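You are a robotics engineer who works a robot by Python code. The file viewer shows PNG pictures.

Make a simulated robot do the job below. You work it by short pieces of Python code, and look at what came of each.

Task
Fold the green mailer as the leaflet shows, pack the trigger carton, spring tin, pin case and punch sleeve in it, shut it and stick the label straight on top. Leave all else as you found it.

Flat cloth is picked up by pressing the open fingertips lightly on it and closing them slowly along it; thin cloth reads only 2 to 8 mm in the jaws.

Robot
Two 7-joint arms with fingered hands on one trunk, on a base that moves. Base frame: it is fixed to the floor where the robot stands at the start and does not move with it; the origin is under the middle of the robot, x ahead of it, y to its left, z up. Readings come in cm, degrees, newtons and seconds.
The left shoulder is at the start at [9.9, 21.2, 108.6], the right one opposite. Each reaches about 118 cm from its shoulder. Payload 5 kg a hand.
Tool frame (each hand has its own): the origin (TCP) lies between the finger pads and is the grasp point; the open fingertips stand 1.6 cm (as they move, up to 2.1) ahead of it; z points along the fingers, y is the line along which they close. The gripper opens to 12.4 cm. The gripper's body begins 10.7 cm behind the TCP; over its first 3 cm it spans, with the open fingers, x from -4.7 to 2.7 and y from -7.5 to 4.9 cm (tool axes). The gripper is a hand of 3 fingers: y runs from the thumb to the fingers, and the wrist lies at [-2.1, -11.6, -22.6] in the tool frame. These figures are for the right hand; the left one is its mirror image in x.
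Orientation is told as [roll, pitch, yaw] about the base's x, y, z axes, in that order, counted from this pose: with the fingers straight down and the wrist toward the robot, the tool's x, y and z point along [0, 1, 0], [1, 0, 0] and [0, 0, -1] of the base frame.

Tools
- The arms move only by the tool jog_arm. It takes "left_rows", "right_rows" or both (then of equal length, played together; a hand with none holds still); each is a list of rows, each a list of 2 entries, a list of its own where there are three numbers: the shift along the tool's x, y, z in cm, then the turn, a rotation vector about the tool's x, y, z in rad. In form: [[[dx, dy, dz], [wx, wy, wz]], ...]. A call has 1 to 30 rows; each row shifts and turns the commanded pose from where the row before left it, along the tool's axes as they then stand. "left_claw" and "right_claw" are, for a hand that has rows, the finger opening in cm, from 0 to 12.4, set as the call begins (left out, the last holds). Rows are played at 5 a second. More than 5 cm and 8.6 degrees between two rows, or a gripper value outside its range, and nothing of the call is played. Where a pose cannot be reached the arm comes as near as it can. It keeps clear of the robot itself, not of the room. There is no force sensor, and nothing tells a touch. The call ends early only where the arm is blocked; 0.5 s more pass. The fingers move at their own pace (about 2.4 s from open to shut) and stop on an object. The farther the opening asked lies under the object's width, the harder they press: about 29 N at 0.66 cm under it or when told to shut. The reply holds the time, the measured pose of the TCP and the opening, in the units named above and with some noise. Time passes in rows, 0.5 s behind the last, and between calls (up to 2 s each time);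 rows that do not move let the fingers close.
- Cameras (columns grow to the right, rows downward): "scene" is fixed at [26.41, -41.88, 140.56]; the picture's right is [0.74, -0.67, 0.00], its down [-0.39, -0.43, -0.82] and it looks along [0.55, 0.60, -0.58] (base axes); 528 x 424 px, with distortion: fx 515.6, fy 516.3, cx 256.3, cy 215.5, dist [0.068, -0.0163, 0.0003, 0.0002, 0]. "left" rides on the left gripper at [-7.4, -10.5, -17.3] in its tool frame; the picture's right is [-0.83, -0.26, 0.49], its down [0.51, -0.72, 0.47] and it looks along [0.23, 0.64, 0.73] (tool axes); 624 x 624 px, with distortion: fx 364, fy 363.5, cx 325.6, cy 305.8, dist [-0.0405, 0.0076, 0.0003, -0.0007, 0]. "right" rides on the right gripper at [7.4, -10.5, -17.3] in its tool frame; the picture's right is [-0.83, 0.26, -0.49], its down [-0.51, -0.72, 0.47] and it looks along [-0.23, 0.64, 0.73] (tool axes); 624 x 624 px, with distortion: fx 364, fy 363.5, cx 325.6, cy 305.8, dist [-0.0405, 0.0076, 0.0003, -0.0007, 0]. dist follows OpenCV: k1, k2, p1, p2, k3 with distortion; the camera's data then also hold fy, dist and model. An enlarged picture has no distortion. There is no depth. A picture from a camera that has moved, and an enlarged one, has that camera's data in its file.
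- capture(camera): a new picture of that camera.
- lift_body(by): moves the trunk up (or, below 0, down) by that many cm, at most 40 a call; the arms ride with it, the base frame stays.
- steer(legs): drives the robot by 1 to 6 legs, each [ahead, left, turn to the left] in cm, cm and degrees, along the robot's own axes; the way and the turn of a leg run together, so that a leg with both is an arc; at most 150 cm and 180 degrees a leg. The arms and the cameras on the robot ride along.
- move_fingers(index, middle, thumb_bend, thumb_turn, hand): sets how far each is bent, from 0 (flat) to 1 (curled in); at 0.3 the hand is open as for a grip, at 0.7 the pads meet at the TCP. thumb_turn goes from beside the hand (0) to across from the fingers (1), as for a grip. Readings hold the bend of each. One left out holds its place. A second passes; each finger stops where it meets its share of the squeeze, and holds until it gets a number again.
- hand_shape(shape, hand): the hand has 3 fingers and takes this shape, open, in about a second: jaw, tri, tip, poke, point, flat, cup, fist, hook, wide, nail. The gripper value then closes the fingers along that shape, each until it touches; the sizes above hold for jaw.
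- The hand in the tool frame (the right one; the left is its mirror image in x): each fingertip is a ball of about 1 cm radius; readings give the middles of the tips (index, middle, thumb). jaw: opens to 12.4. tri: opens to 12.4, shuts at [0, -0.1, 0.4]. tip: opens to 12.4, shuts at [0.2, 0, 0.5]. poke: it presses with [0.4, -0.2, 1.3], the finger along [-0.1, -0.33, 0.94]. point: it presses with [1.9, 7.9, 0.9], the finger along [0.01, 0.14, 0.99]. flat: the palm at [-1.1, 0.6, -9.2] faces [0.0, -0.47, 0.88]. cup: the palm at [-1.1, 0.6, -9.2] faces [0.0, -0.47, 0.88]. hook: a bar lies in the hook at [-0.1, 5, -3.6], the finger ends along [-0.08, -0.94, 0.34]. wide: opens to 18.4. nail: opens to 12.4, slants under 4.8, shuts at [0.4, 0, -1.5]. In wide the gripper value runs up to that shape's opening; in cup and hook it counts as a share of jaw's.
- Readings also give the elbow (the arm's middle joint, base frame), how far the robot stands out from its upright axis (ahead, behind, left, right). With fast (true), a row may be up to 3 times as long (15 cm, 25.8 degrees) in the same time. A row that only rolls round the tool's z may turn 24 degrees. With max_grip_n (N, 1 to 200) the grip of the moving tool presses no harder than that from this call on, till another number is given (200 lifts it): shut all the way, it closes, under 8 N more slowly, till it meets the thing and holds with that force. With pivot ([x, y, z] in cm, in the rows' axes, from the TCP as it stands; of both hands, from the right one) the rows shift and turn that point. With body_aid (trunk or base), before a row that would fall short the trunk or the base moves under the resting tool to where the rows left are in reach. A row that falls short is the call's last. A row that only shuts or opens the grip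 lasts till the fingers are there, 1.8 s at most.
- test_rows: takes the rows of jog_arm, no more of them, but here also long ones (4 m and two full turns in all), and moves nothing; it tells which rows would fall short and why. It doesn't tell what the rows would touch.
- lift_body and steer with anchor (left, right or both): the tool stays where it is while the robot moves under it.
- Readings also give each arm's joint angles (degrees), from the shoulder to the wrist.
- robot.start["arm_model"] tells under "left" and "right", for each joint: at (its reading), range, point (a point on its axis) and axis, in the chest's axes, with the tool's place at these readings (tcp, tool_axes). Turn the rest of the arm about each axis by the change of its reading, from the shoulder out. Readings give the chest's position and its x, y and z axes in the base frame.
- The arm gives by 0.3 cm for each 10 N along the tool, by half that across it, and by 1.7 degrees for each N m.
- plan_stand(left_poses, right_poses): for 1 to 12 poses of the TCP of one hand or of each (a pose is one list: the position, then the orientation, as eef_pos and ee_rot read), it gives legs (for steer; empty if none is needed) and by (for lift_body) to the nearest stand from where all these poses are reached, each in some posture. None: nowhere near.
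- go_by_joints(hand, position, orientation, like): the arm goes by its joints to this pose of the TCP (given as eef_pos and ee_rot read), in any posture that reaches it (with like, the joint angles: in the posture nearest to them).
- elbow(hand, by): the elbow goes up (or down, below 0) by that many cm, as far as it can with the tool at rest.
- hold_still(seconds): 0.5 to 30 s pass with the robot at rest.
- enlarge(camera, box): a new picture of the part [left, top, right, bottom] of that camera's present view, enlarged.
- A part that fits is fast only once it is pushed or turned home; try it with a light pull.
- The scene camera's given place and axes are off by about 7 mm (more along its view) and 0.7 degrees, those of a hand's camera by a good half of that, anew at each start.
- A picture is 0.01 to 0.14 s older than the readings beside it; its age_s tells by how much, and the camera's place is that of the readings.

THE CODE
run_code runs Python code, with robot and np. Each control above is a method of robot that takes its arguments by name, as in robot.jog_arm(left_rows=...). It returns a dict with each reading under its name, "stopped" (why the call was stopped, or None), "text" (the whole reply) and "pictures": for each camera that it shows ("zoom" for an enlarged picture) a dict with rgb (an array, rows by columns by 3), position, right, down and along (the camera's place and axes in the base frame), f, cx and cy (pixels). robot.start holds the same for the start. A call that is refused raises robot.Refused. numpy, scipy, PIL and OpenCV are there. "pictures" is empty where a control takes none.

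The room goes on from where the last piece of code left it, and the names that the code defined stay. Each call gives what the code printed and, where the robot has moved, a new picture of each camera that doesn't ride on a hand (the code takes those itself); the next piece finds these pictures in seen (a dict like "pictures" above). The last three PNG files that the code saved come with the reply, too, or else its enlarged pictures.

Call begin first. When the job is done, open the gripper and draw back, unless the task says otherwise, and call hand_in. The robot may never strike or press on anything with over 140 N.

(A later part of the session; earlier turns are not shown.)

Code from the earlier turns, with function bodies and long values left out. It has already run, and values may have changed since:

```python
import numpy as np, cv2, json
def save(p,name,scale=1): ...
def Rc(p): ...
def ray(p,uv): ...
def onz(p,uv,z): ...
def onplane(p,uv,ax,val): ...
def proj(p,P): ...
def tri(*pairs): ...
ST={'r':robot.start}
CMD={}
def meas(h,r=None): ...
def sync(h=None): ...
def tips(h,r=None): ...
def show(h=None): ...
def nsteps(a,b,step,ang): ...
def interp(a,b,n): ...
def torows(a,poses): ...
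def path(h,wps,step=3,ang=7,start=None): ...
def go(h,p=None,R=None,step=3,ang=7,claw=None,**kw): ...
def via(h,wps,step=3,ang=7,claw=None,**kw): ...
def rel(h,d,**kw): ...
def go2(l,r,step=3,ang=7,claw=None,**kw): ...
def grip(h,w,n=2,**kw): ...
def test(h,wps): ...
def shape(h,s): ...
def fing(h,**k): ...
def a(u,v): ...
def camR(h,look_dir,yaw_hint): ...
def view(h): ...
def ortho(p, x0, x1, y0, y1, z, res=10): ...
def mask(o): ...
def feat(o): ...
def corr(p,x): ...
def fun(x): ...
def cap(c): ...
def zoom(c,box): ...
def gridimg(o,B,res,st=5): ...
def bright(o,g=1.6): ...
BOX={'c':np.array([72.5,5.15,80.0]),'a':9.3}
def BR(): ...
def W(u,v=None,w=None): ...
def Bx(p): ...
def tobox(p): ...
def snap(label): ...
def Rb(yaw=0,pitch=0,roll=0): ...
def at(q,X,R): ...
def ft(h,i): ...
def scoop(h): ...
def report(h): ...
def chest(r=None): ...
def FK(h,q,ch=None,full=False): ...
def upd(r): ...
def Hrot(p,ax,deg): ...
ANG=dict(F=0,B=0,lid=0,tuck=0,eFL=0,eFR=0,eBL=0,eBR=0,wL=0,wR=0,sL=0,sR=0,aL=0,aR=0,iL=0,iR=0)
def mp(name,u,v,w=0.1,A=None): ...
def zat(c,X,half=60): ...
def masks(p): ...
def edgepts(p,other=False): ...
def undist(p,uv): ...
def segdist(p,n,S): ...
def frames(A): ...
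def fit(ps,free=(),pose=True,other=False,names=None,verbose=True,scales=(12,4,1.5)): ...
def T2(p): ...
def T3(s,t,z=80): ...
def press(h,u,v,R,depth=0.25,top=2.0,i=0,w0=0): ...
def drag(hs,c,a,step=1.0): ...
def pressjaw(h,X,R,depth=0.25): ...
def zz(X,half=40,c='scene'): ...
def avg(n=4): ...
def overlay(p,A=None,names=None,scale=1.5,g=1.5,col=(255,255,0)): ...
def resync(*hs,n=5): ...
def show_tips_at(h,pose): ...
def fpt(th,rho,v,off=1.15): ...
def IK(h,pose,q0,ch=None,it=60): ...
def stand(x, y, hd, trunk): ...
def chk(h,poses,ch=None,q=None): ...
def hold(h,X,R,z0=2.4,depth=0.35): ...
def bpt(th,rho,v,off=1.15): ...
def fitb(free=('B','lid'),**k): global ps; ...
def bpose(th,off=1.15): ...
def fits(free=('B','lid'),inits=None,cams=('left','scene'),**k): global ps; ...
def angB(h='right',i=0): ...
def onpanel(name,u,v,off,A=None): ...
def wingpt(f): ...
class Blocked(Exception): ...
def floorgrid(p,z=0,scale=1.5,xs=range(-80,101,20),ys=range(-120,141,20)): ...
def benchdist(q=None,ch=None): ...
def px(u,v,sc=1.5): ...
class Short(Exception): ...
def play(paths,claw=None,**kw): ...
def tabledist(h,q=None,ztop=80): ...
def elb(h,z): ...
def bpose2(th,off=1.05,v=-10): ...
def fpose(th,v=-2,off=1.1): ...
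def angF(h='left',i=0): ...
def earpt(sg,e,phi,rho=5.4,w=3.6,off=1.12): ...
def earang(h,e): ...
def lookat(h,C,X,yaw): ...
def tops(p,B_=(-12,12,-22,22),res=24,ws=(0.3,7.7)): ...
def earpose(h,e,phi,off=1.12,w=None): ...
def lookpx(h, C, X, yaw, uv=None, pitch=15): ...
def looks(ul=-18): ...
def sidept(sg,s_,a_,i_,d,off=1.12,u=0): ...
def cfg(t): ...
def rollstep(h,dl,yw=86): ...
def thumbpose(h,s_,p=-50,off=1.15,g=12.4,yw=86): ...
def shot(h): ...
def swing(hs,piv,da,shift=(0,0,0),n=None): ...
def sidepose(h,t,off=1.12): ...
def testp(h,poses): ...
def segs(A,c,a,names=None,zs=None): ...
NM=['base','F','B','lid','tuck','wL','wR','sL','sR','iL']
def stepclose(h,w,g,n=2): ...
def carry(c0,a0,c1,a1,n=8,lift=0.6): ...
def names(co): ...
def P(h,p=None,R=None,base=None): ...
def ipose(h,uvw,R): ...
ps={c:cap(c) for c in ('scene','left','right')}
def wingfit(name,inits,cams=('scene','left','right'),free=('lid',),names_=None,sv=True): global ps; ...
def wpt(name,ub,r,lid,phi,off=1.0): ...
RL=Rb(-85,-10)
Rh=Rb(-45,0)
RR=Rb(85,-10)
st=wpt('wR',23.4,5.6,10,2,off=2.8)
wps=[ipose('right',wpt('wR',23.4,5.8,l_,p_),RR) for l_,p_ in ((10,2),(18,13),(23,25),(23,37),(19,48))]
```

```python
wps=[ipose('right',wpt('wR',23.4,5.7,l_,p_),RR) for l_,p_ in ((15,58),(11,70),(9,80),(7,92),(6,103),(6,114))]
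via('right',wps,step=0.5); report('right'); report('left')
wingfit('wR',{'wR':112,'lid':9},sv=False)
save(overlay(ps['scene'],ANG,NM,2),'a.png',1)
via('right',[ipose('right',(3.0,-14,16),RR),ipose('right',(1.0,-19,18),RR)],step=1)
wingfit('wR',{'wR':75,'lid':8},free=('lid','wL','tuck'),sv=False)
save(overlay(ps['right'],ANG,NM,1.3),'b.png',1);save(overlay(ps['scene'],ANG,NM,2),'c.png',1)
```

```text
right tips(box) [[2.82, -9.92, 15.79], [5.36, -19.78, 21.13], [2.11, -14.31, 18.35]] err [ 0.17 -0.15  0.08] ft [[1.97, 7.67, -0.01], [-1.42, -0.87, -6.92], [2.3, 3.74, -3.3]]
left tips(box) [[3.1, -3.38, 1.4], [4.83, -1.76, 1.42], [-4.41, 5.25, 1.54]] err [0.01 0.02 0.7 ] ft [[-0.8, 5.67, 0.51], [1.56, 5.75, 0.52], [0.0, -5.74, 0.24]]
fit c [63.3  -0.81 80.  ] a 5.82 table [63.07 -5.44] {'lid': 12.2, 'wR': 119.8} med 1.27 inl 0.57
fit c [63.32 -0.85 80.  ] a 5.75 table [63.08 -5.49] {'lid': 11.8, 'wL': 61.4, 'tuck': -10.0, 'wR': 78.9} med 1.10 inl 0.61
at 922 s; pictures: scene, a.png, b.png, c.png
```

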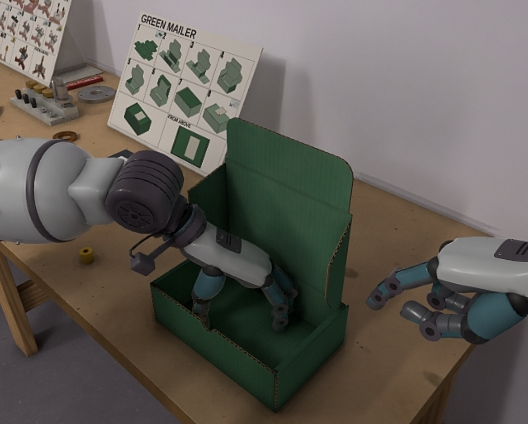

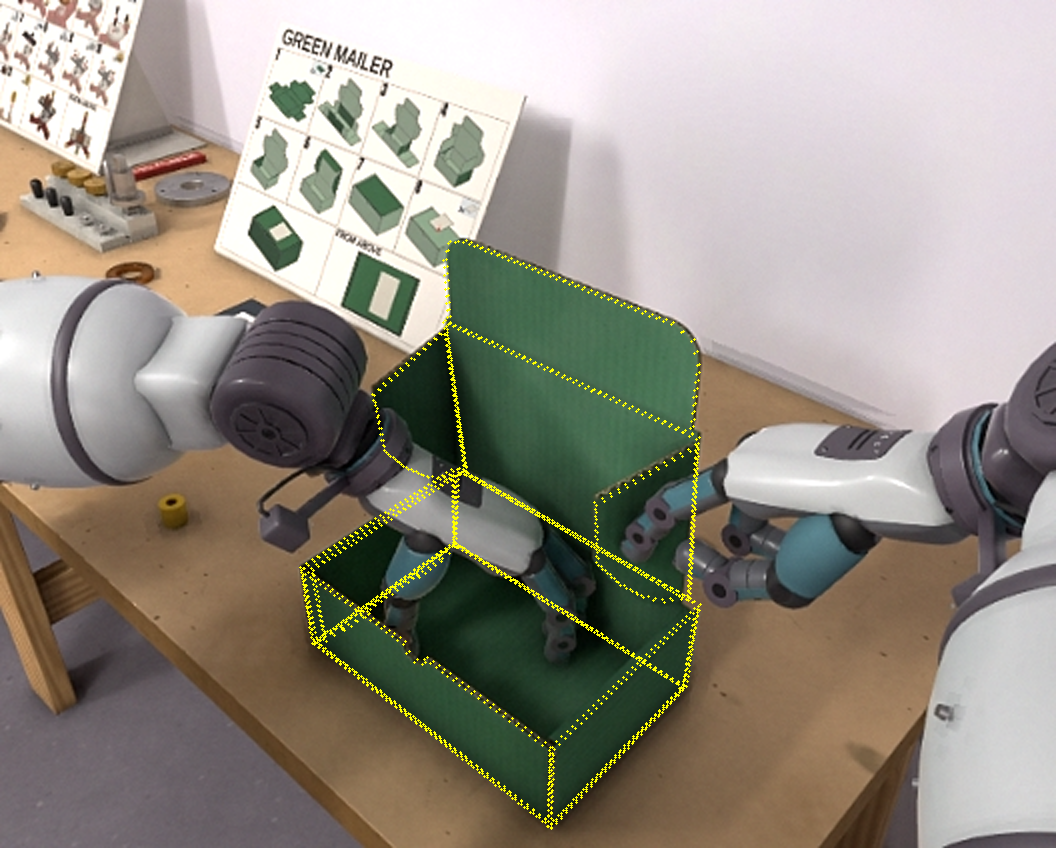

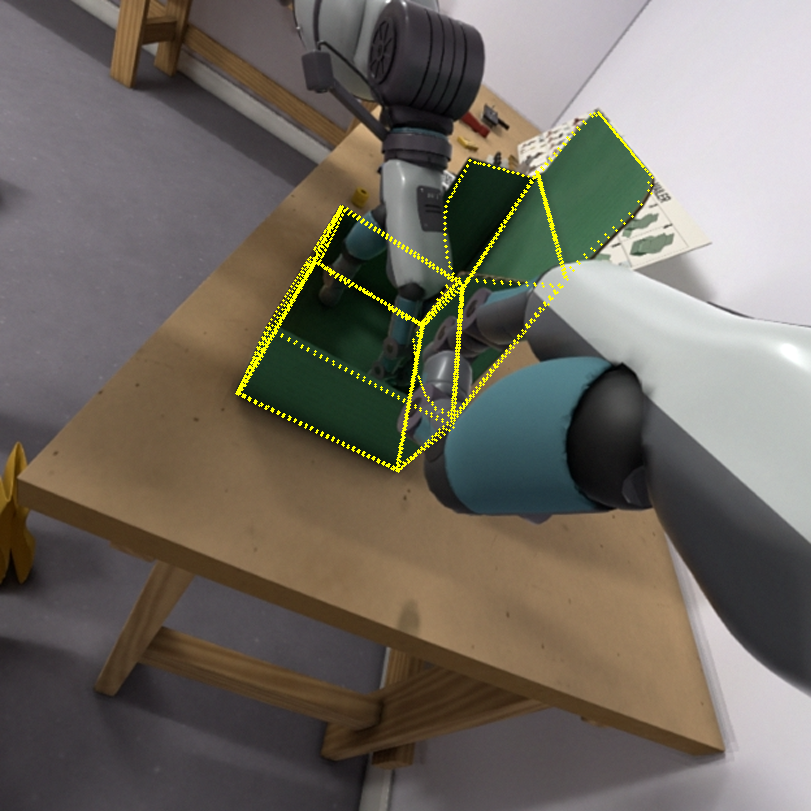

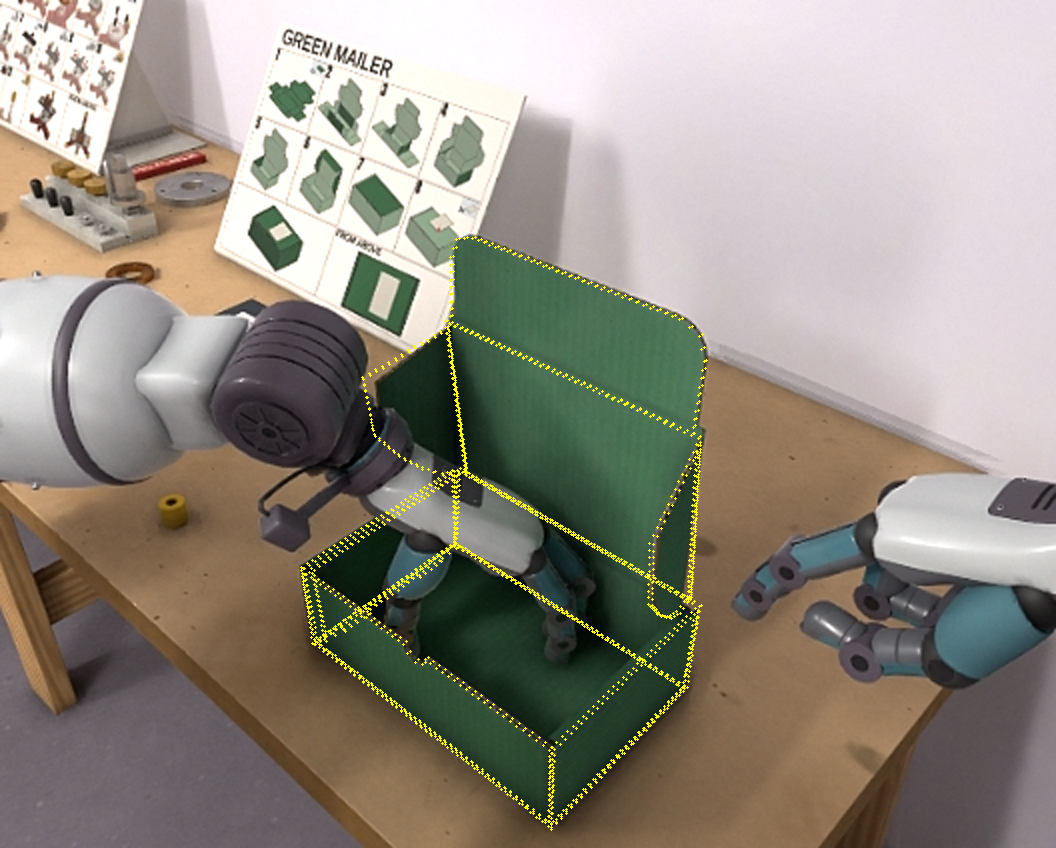

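```python
ANG['wL']=78; ANG['lid']=10.5; ANG['tuck']=-4.5
from scipy.spatial.transform import Rotation as Rot
def tuckpose(lid,tk,lead,r=4.6,v=-3.5,psi=30,back=0.):
    A=dict(ANG); A['lid']=lid; A['tuck']=tk
    X=np.array(mp('tuck',30.8+r+back,v,0.135,A))
    th=A['B']+lid-90+tk
    R=Rb(0,-(th+lead))@Rot.from_euler('y',psi,degrees=True).as_matrix()
    return at(np.array([0,0,0.4]),W(*X),R)
for sgn in (30,-30):
    p_=tuckpose(10.5,-4.5,20,psi=sgn); print(sgn,Bx(p_[0]).round(2),(BR().T@p_[1][:,2]).round(2))
```

```text
30 [ 7.03 -3.7  28.03] [ 0.3   0.5  -0.81]
-30 [ 7.03 -3.3  28.03] [ 0.3  -0.5  -0.81]
at 922 s; pictures: none, as the robot has not moved
```

```python
go('right',W(-2,-26,26),Rb(60,-15),step=3)
shape('right','jaw'); grip('right',4.5,6)
pre=tuckpose(10.5,-4.5,18,back=6.5)
TK=[(10.5,-4.5,18),(17,3,20),(17,18,18),(14,35,12),(8,52,4),(0,70,-4),(-6,86,-12),(-9,102,-18)]
arc=[tuckpose(*t) for t in TK]
mid=(W(0,-14,37),pre[1])
test('right',[mid,pre]+arc)
for p_ in arc: print(Bx(p_[0]).round(1), Bx(p_[0]+p_[1]@np.array([7.4,-10.5,-17.3])).round(1), Bx(p_[0]+p_[1]@np.array([-2.1,-11.6,-22.6])).round(1))
p_=CMD['left']; print('left cam',Bx(p_[0]+p_[1]@np.array([-7.4,-10.5,-17.3])).round(1))
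```

```text
every row is in reach
right fingertips at the last pose, as now bent (base frame): [[72.1, -2.9, 106.1], [73.4, -4.8, 105.7], [70.1, -3.9, 99.9]]
[ 7.  -3.7 28. ] [-8.8 -5.9 42.4] [ -9.8 -16.8  41.9]
[ 4.1 -3.7 27.6] [-15.1  -5.9  37.1] [-15.9 -16.8  36.3]
[ 3.  -3.7 27.1] [-17.9  -5.9  32. ] [-18.5 -16.8  31.1]
[ 2.8 -3.7 26.5] [-18.5  -5.9  28.5] [-19.  -16.8  27.5]
[ 3.8 -3.7 26. ] [-17.6  -5.9  26.8] [-18.  -16.8  25.8]
[ 5.5 -3.7 25.3] [-15.9  -5.9  25.3] [-16.3 -16.8  24.3]
[ 6.8 -3.7 24.3] [-14.6  -5.9  23.6] [-15.  -16.8  22.5]
[ 7.4 -3.7 23. ] [-13.8  -5.9  19.7] [-14.  -16.8  18.6]
left cam [-13.    3.3  18.5]
at 927 s; pictures: scene
```

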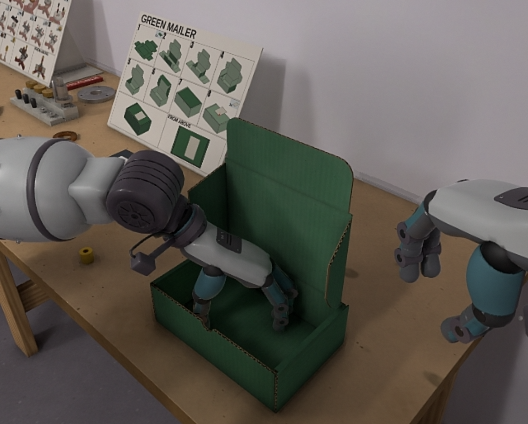

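```python
via('right',[(W(-2,-20,36),Rb(40,-15)),mid,pre],step=3)
report('right')
p1=cap('right'); save(overlay(p1,ANG,NM,1.3),'a.png',1)
go('right',*arc[0],step=1.5); report('right')
wingfit('tuck',{},cams=('scene','right'),sv=False)
save(overlay(ps['right'],ANG,NM,1.3),'b.png',1);save(overlay(ps['scene'],ANG,NM,2),'c.png',1)
```

```text
right tips(box) [[10.02, -2.84, 35.5], [10.37, -4.91, 34.37], [3.96, -3.68, 33.31]] err [ 0.01 -0.14  0.03] ft [[0.82, 3.19, 0.56], [-1.57, 3.16, 0.54], [0.04, -3.25, 0.3]]
right tips(box) [[10.14, -2.88, 29.04], [10.5, -4.96, 27.91], [4.09, -3.72, 26.85]] err [ 0.08 -0.18  0.07] ft [[0.82, 3.19, 0.56], [-1.57, 3.16, 0.54], [0.04, -3.25, 0.3]]
fit c [62.54  6.66 80.  ] a 6.96 table [62.86  2.06] {'lid': 4.7, 'tuck': 10.5} med 6.07 inl 0.34
at 932 s; pictures: scene, a.png, b.png, c.png
```

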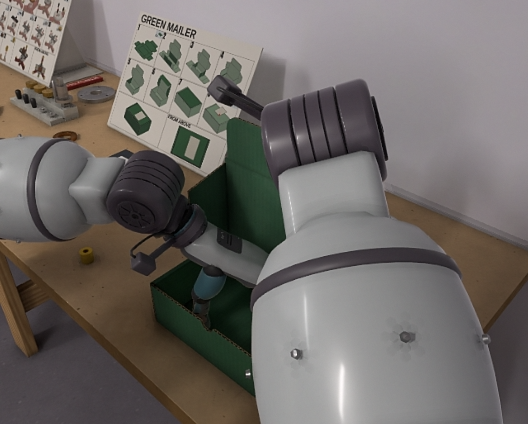

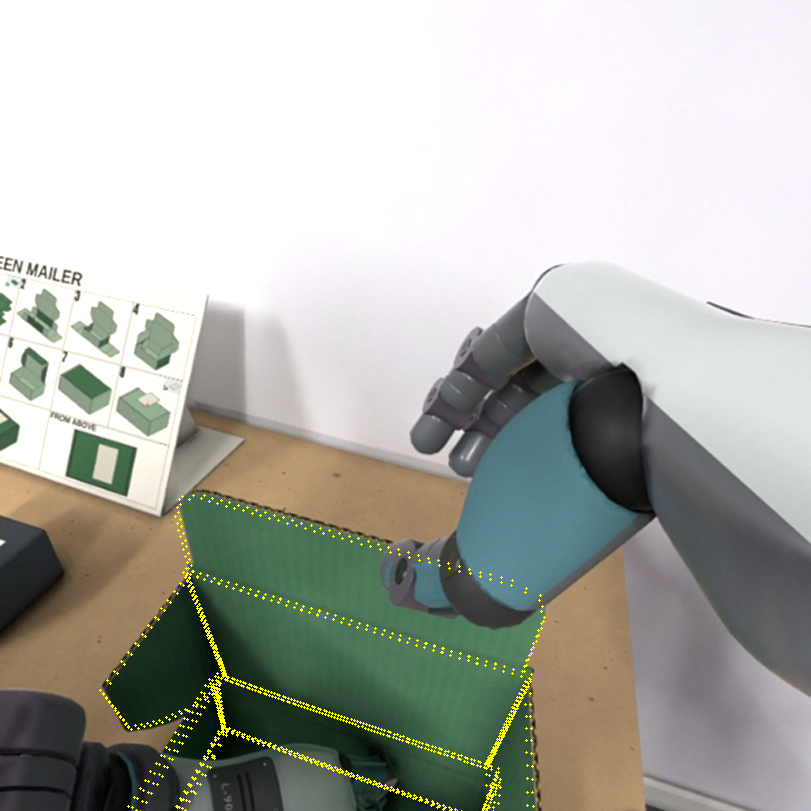

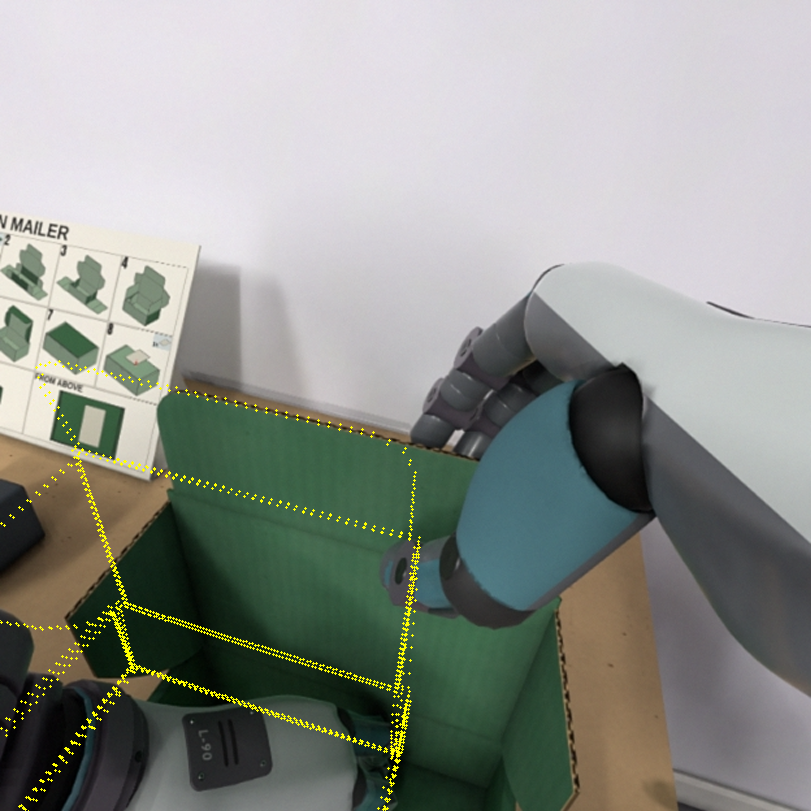

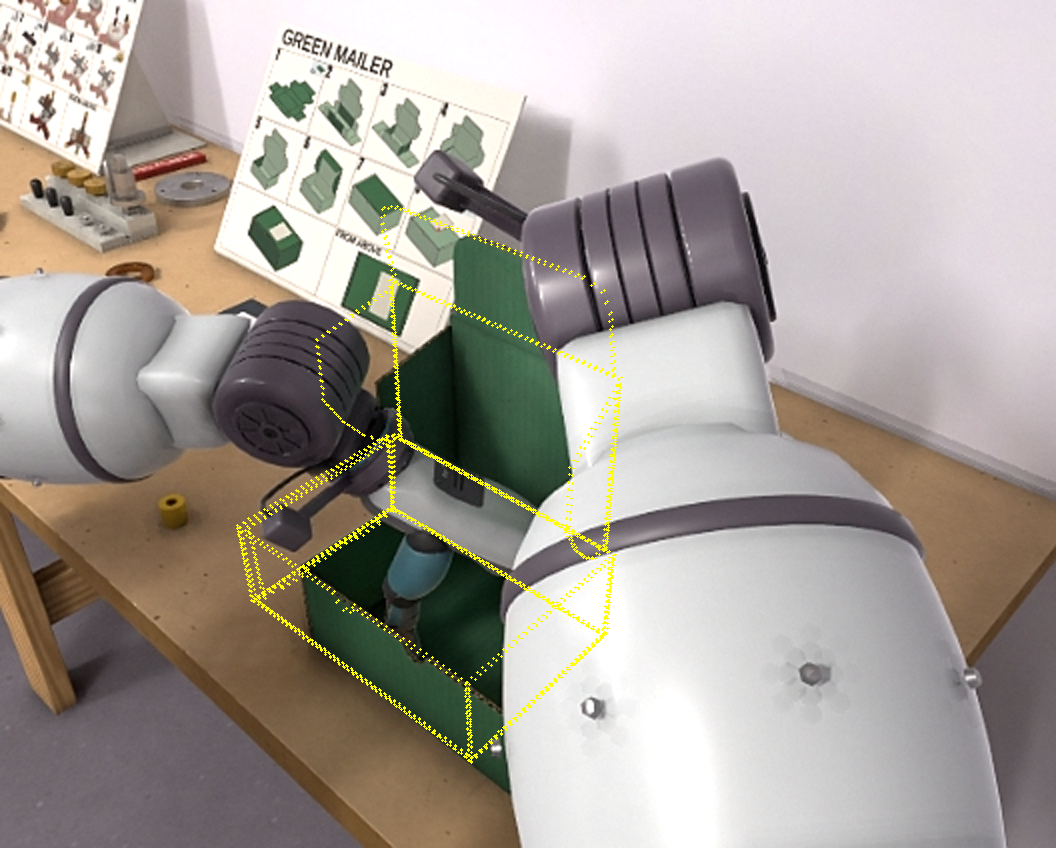

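```python
BOX['c']=np.array([63.32,-0.85,80.]); BOX['a']=5.75; ANG['lid']=10.5; ANG['tuck']=-4.5
grip('right',0,8); report('right')
via('right',arc[1:5],step=0.5,ang=3); report('right'); report('left')
def look(inits,free,cams=('scene','left','right'),nm=None,scales=(8,4,1.5),sv=('right','scene','left'),pose=False):
    global ps
    ps={c:cap(c) for c in cams}; ANG.update(inits)
    if free or pose: fit(list(ps.values()),free=tuple(free),pose=pose,other=True,names=nm or ['base','F','B','lid','tuck','wL','wR','sL','sR'],scales=scales)
    for c in sv:
        if c in ps: save(overlay(ps[c],ANG,NM,2 if c=='scene' else 1.3),'o_'+c+'.png',1)
look({'lid':8,'tuck':52},())
```

```text
right tips(box) [[7.56, -2.32, 28.48], [7.89, -5.17, 26.95], [6.12, -3.53, 27.38]] err [ 0.2  -0.35 -0.16] ft [[1.75, 0.53, 0.47], [-1.49, 0.37, 0.4], [0.4, -1.18, 0.38]]
Traceback (most recent call last):
  File "code114", line 3, in <module>
    via('right',arc[1:5],step=0.5,ang=3); report('right'); report('left')
    ~~~^^^^^^^^^^^^^^^^^^^^^^^^^^^^^^^^^
  File "code53", line 14, in play
    if dm<14 and dm<d0-0.3: raise Short('bench clearance %.1f'%dm)
                            ^^^^^^^^^^^^^^^^^^^^^^^^^^^^^^^^^^^^^^
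Short: bench clearance 13.2
at 936 s; pictures: scene
```

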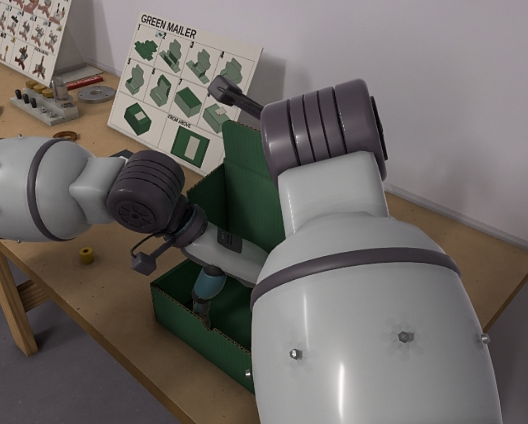

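```python
show('right'); print(benchdist())
elb('right',ST['r']['right']['elbow'][2]+10 if False else 125); show('right'); print(benchdist())
print(chk('right',arc[1:]))
```

```text
right t 935.7 pos [ 70.89  -4.18 107.87] rpy [29.9, -18.2, 5.6] w 0.0 err [ 0.2  -0.35 -0.16] [-0.1  0.3 -0.2] 
   J [60.8, 40.3, -33.2, 116.0, 39.2, -60.7, 54.1] elb [29.72, -48.93, 101.84] bend [0.7, 0.71, 0.69, 1.0]
28.94849211816159
right elbow [33.4, -57.31, 124.69] [102.2, 56.5, -87.8, 116.1, 34.9, -39.5, 89.1]
right t 938.0 pos [ 70.77  -4.   107.98] rpy [30.0, -18.3, 5.7] w 0.0 err [ 0.08 -0.17 -0.05] [-0.   0.2 -0.1] 
   J [102.2, 56.5, -87.8, 116.1, 34.9, -39.5, 89.1] elb [33.4, -57.31, 124.69] bend [0.71, 0.71, 0.7, 1.0]
41.18223153207676
   right [ 89.  60. -82. 124.   2. -40. 104.] e 0.0 elb [ 30. -59. 120.] wrist [ 49. -19. 116.]
   right [ 78.  60. -76. 125. -24. -39. 113.] e 0.0 elb [ 28. -59. 115.] wrist [ 47. -19. 111.]
   right [ 71.  59. -72. 123. -41. -39. 120.] e 0.0 elb [ 26. -59. 112.] wrist [ 46. -19. 107.]
   right [ 68.  57. -71. 121. -48. -38. 123.] e 0.0 elb [ 26. -58. 111.] wrist [ 47. -19. 106.]
   right [ 67.  55. -70. 118. -53. -37. 126.] e 0.0 elb [ 27. -57. 109.] wrist [ 49. -19. 104.]
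   right [ 66.  54. -69. 114. -59. -36. 130.] e 0.0 elb [ 27. -56. 108.] wrist [ 50. -19. 103.]
   right [ 62.  51. -66. 110. -76. -38. 139.] e 0.0 elb [ 26. -55. 105.] wrist [ 51. -19.  99.]
None
at 938 s; pictures: scene
```

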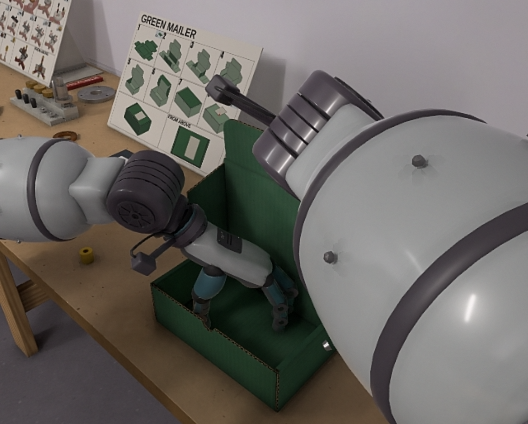

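```python
def look(inits,free,cams=('scene','left','right'),nm=None,scales=(8,4,1.5),sv=('right','scene','left'),pose=False):
    global ps
    ps={c:cap(c) for c in cams}; ANG.update(inits)
    if free or pose: fit(list(ps.values()),free=tuple(free),pose=pose,other=True,names=nm or ['base','F','B','lid','tuck','wL','wR','sL','sR'],scales=scales)
    for c in sv:
        if c in ps: save(overlay(ps[c],ANG,NM,2 if c=='scene' else 1.3),'o_'+c+'.png',1)
via('right',arc[1:5],step=0.5,ang=3); report('right'); report('left'); show('right')
look({'lid':8,'tuck':52},())
```

```text
right tips(box) [[4.4, -2.94, 27.52], [5.15, -5.13, 26.56], [3.49, -3.74, 25.96]] err [ 0.03 -0.31  0.59] ft [[0.91, 1.09, 0.57], [-1.55, 0.67, 0.46], [0.2, -0.71, 0.19]]
left tips(box) [[3.35, -3.32, 1.44], [5.03, -1.73, 1.5], [-4.31, 5.16, 1.59]] err [0.2  0.04 0.75] ft [[-0.72, 5.62, 0.5], [1.59, 5.7, 0.47], [-0.07, -5.79, 0.26]]
right t 941.9 pos [ 67.5   -4.46 106.6 ] rpy [30.3, -58.8, 5.4] w 0.0 err [ 0.03 -0.31  0.59] [ 0.2 -0.3 -0.1] 
   J [66.7, 57.2, -68.3, 121.0, -47.6, -37.5, 122.4] elb [25.81, -58.41, 110.12] bend [0.69, 0.7, 0.7, 1.0]
at 942 s; pictures: scene, o_right.png, o_scene.png, o_left.png
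```

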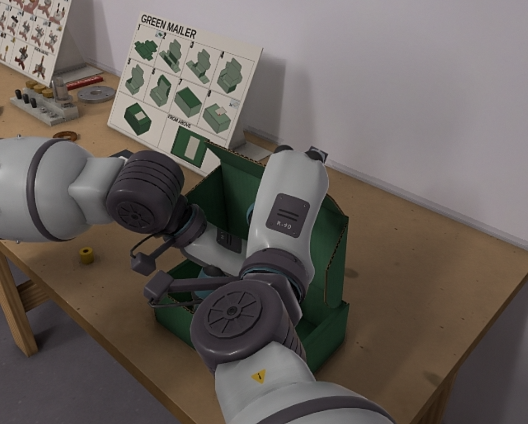

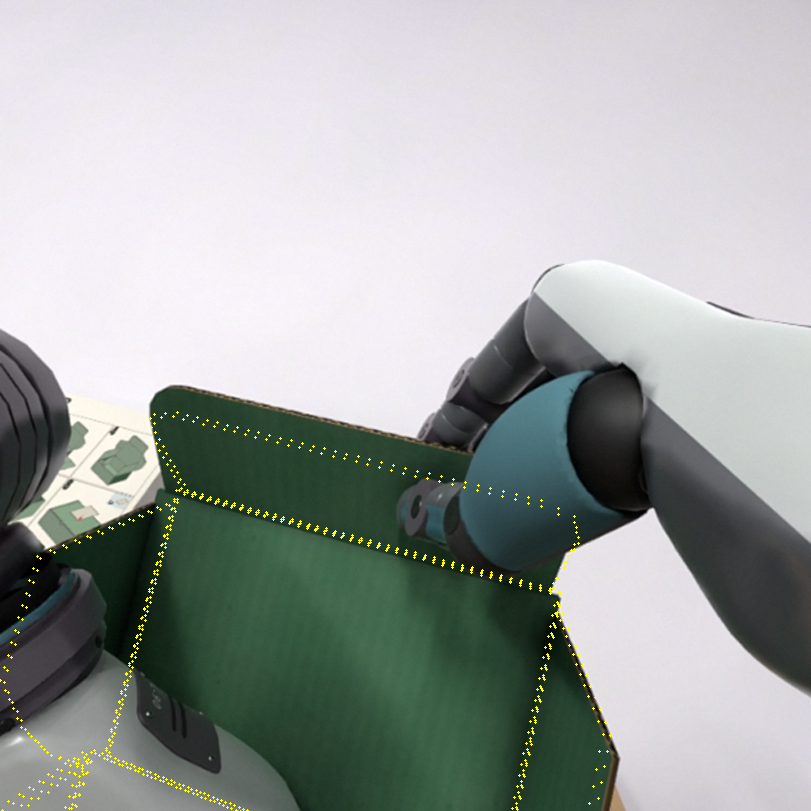

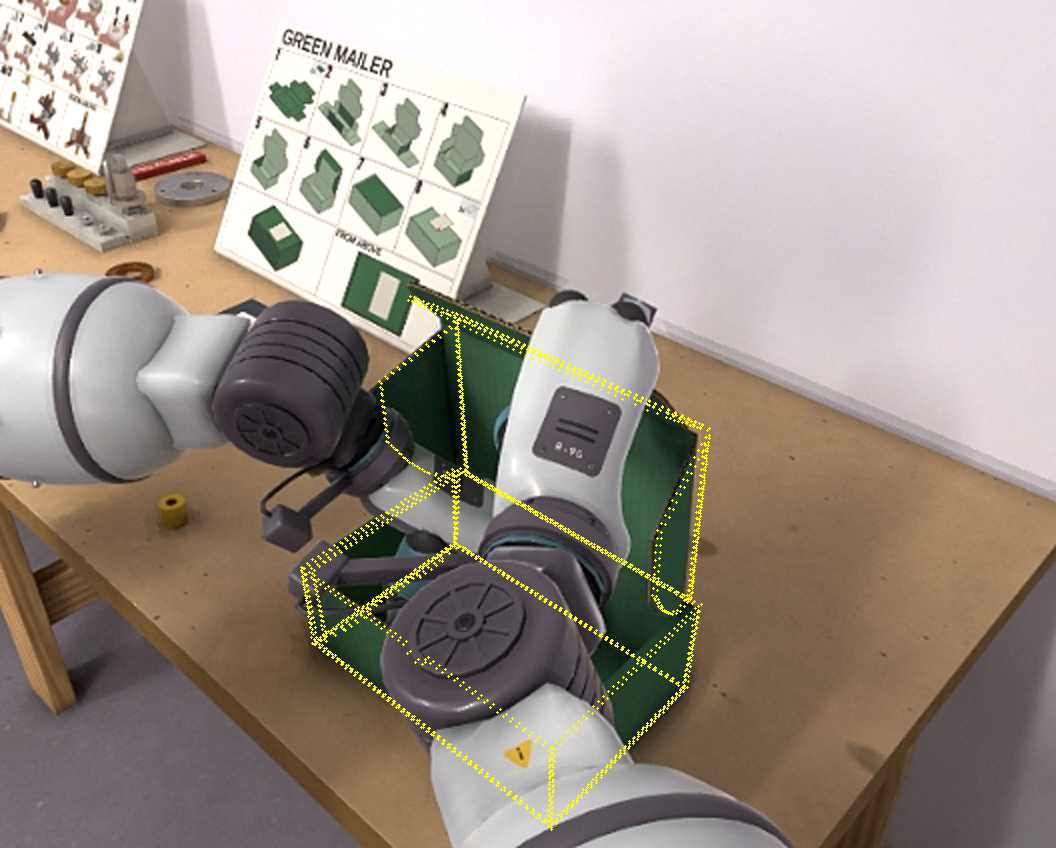

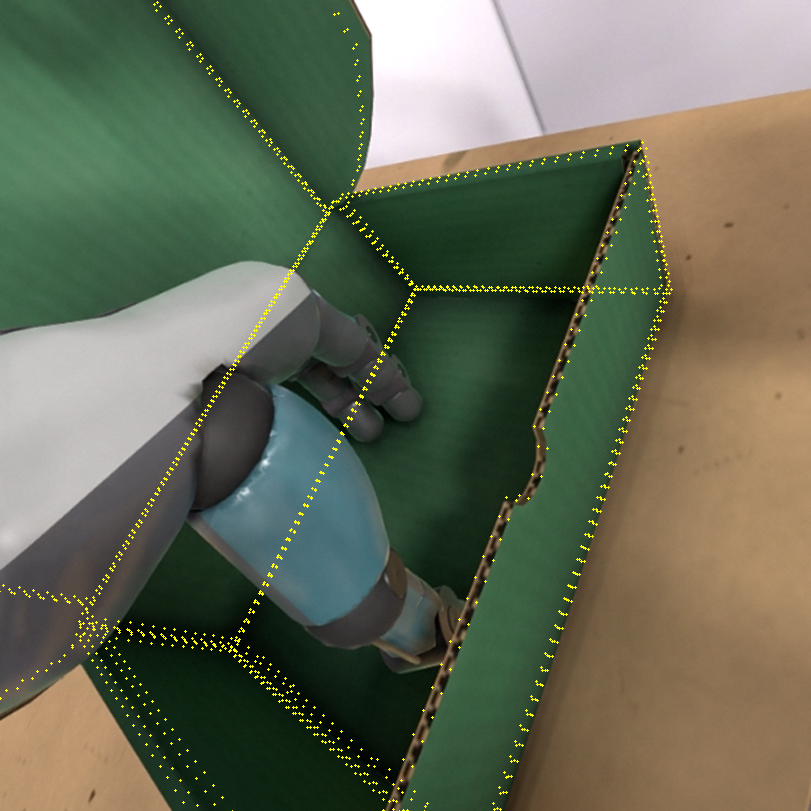

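```python
via('right',arc[5:7],step=0.5,ang=3); report('right')
look({'lid':-4,'tuck':80},('lid','tuck'),nm=['lid','tuck','wL','wR'],sv=())
save(overlay(ps['right'],ANG,NM,1.3),'a.png',1)
via('right',arc[7:],step=0.5,ang=3); report('right')
look({'lid':-8,'tuck':98},('lid','tuck'),nm=['lid','tuck','wL','wR'],sv=('right','scene'))
```

```text
right tips(box) [[7.21, -3.24, 25.46], [8.3, -4.69, 25.05], [6.6, -3.75, 23.82]] err [-0.02 -0.09  0.52] ft [[0.42, 0.81, 0.35], [-1.41, 0.93, 0.62], [-0.11, -0.93, 0.27]]
fit c [63.32 -0.85 80.  ] a 5.75 table [63.09 -5.49] {'lid': -3.2, 'tuck': 79.3} med 17.49 inl 0.34
right tips(box) [[7.62, -3.2, 24.18], [8.72, -4.61, 24.03], [7.34, -3.78, 22.58]] err [-0.07 -0.07  0.54] ft [[0.44, 0.69, 0.35], [-1.32, 0.92, 0.59], [-0.2, -0.91, 0.3]]
fit c [63.32 -0.85 80.  ] a 5.75 table [63.09 -5.49] {'lid': -10.4, 'tuck': 97.4} med 23.87 inl 0.29
at 945 s; pictures: scene, a.png, o_right.png, o_scene.png
```

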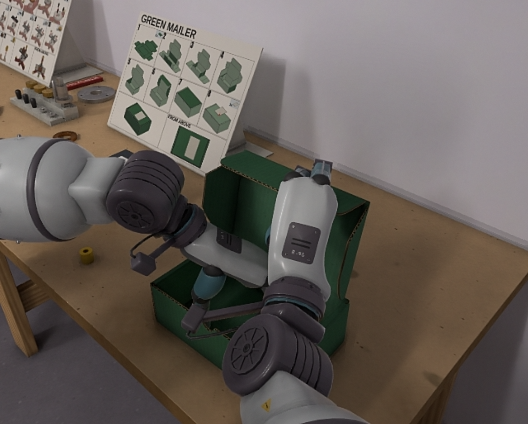

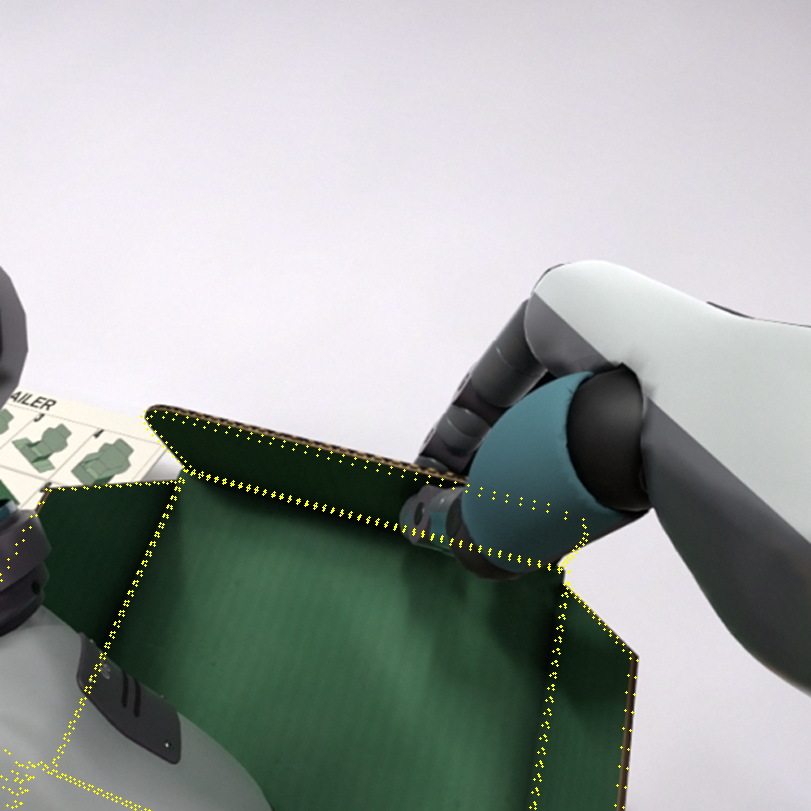

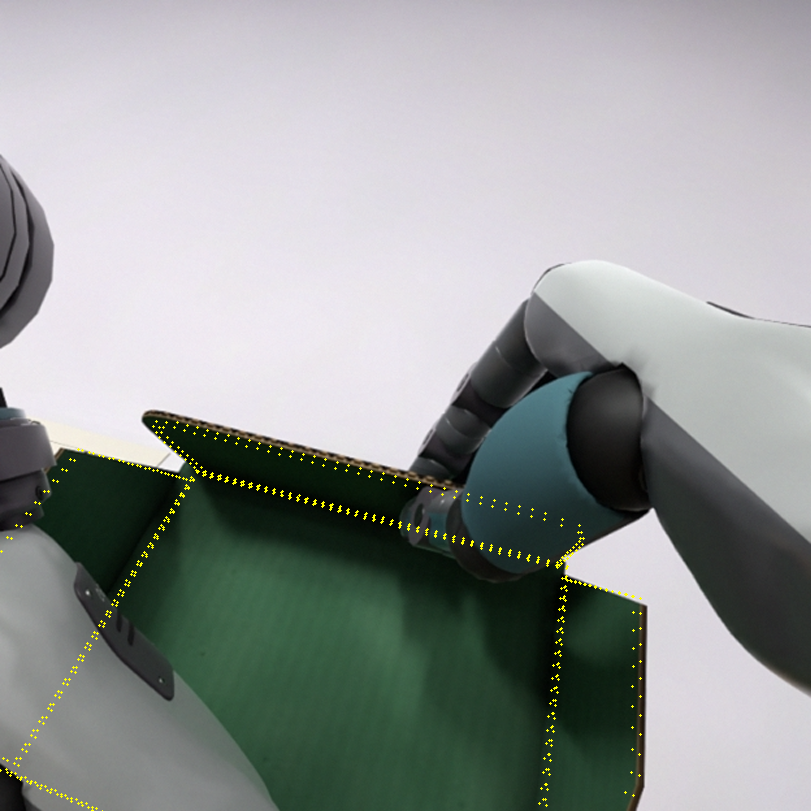

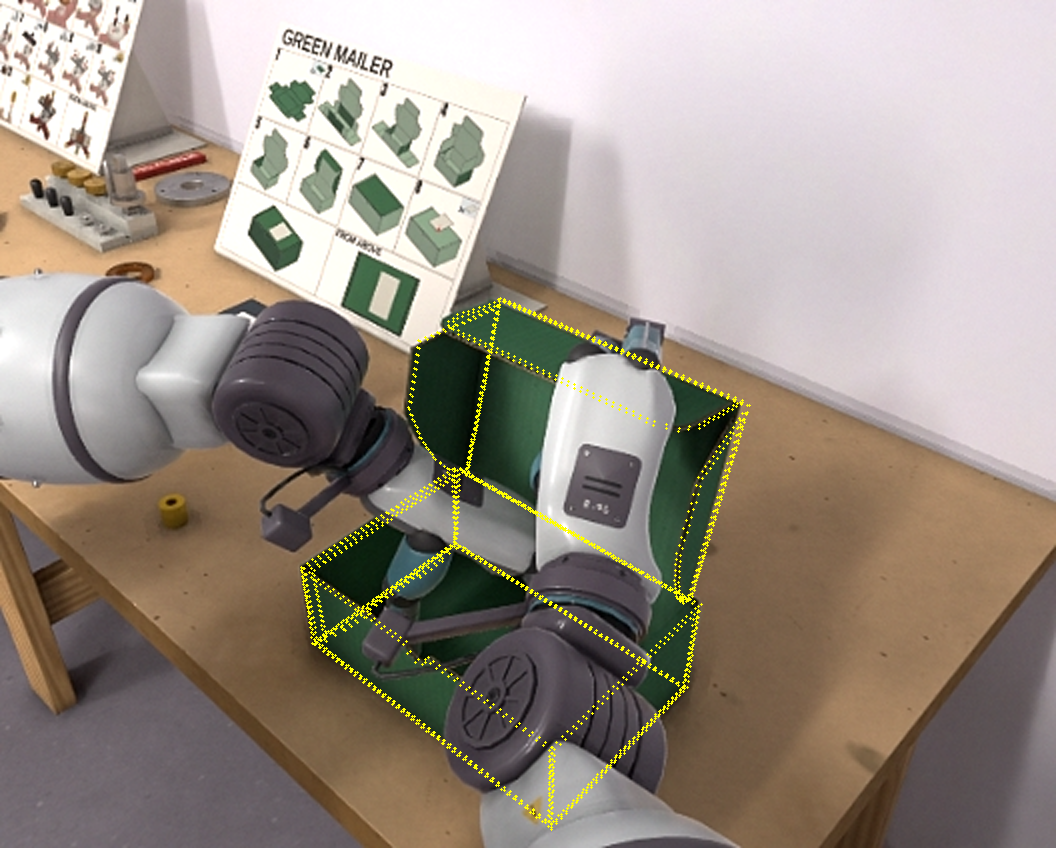

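```python
via('right',[tuckpose(-14,106,-14),tuckpose(-20,108,-10)],step=0.5,ang=3); report('right')
look({'lid':-20,'tuck':102},('lid','tuck'),nm=['lid','tuck','wL','wR'],sv=())
save(overlay(ps['scene'],ANG,NM,2),'a.png',1)
via('right',[tuckpose(-14,88,0),tuckpose(-8,70,5)],step=0.7,ang=4); report('right')
grip('right',4.5,6)
go('right',*tuckpose(-8,70,5,back=7),step=1.5)
go('right',W(-6,-17,30),CMD['right'][1],step=3)
look({'lid':-7,'tuck':68},('lid','tuck'),nm=['lid','tuck','wL','wR'],sv=('right','scene'))
show('right')
```

```text
right tips(box) [[10.37, -3.06, 23.4], [11.51, -4.53, 23.18], [10.16, -3.64, 21.79]] err [-0.08  0.07  0.37] ft [[0.44, 0.69, 0.35], [-1.41, 0.81, 0.6], [-0.2, -0.91, 0.3]]
fit c [63.32 -0.85 80.  ] a 5.75 table [63.09 -5.49] {'lid': -20.4, 'tuck': 106.0} med 23.97 inl 0.33
right tips(box) [[8.42, -3.04, 26.06], [9.38, -4.86, 25.48], [7.84, -3.62, 24.59]] err [0.03 0.11 0.1 ] ft [[0.39, 0.66, 0.42], [-1.74, 0.6, 0.47], [-0.2, -0.91, 0.3]]
fit c [63.32 -0.85 80.  ] a 5.75 table [63.09 -5.49] {'lid': -3.7, 'tuck': 70.4} med 36.13 inl 0.24
right t 954.3 pos [ 58.88 -18.32 110.07] rpy [29.7, -61.5, 6.2] w 4.48 err [-0.17  0.05  0.07] [-0.1 -0.   0.2] 
   J [55.2, 80.3, -60.9, 131.5, -67.0, -37.0, 147.0] elb [13.01, -67.56, 120.99] bend [0.55, 0.56, 0.57, 1.0]
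at 954 s; pictures: scene, a.png, o_right.png, o_scene.png
```

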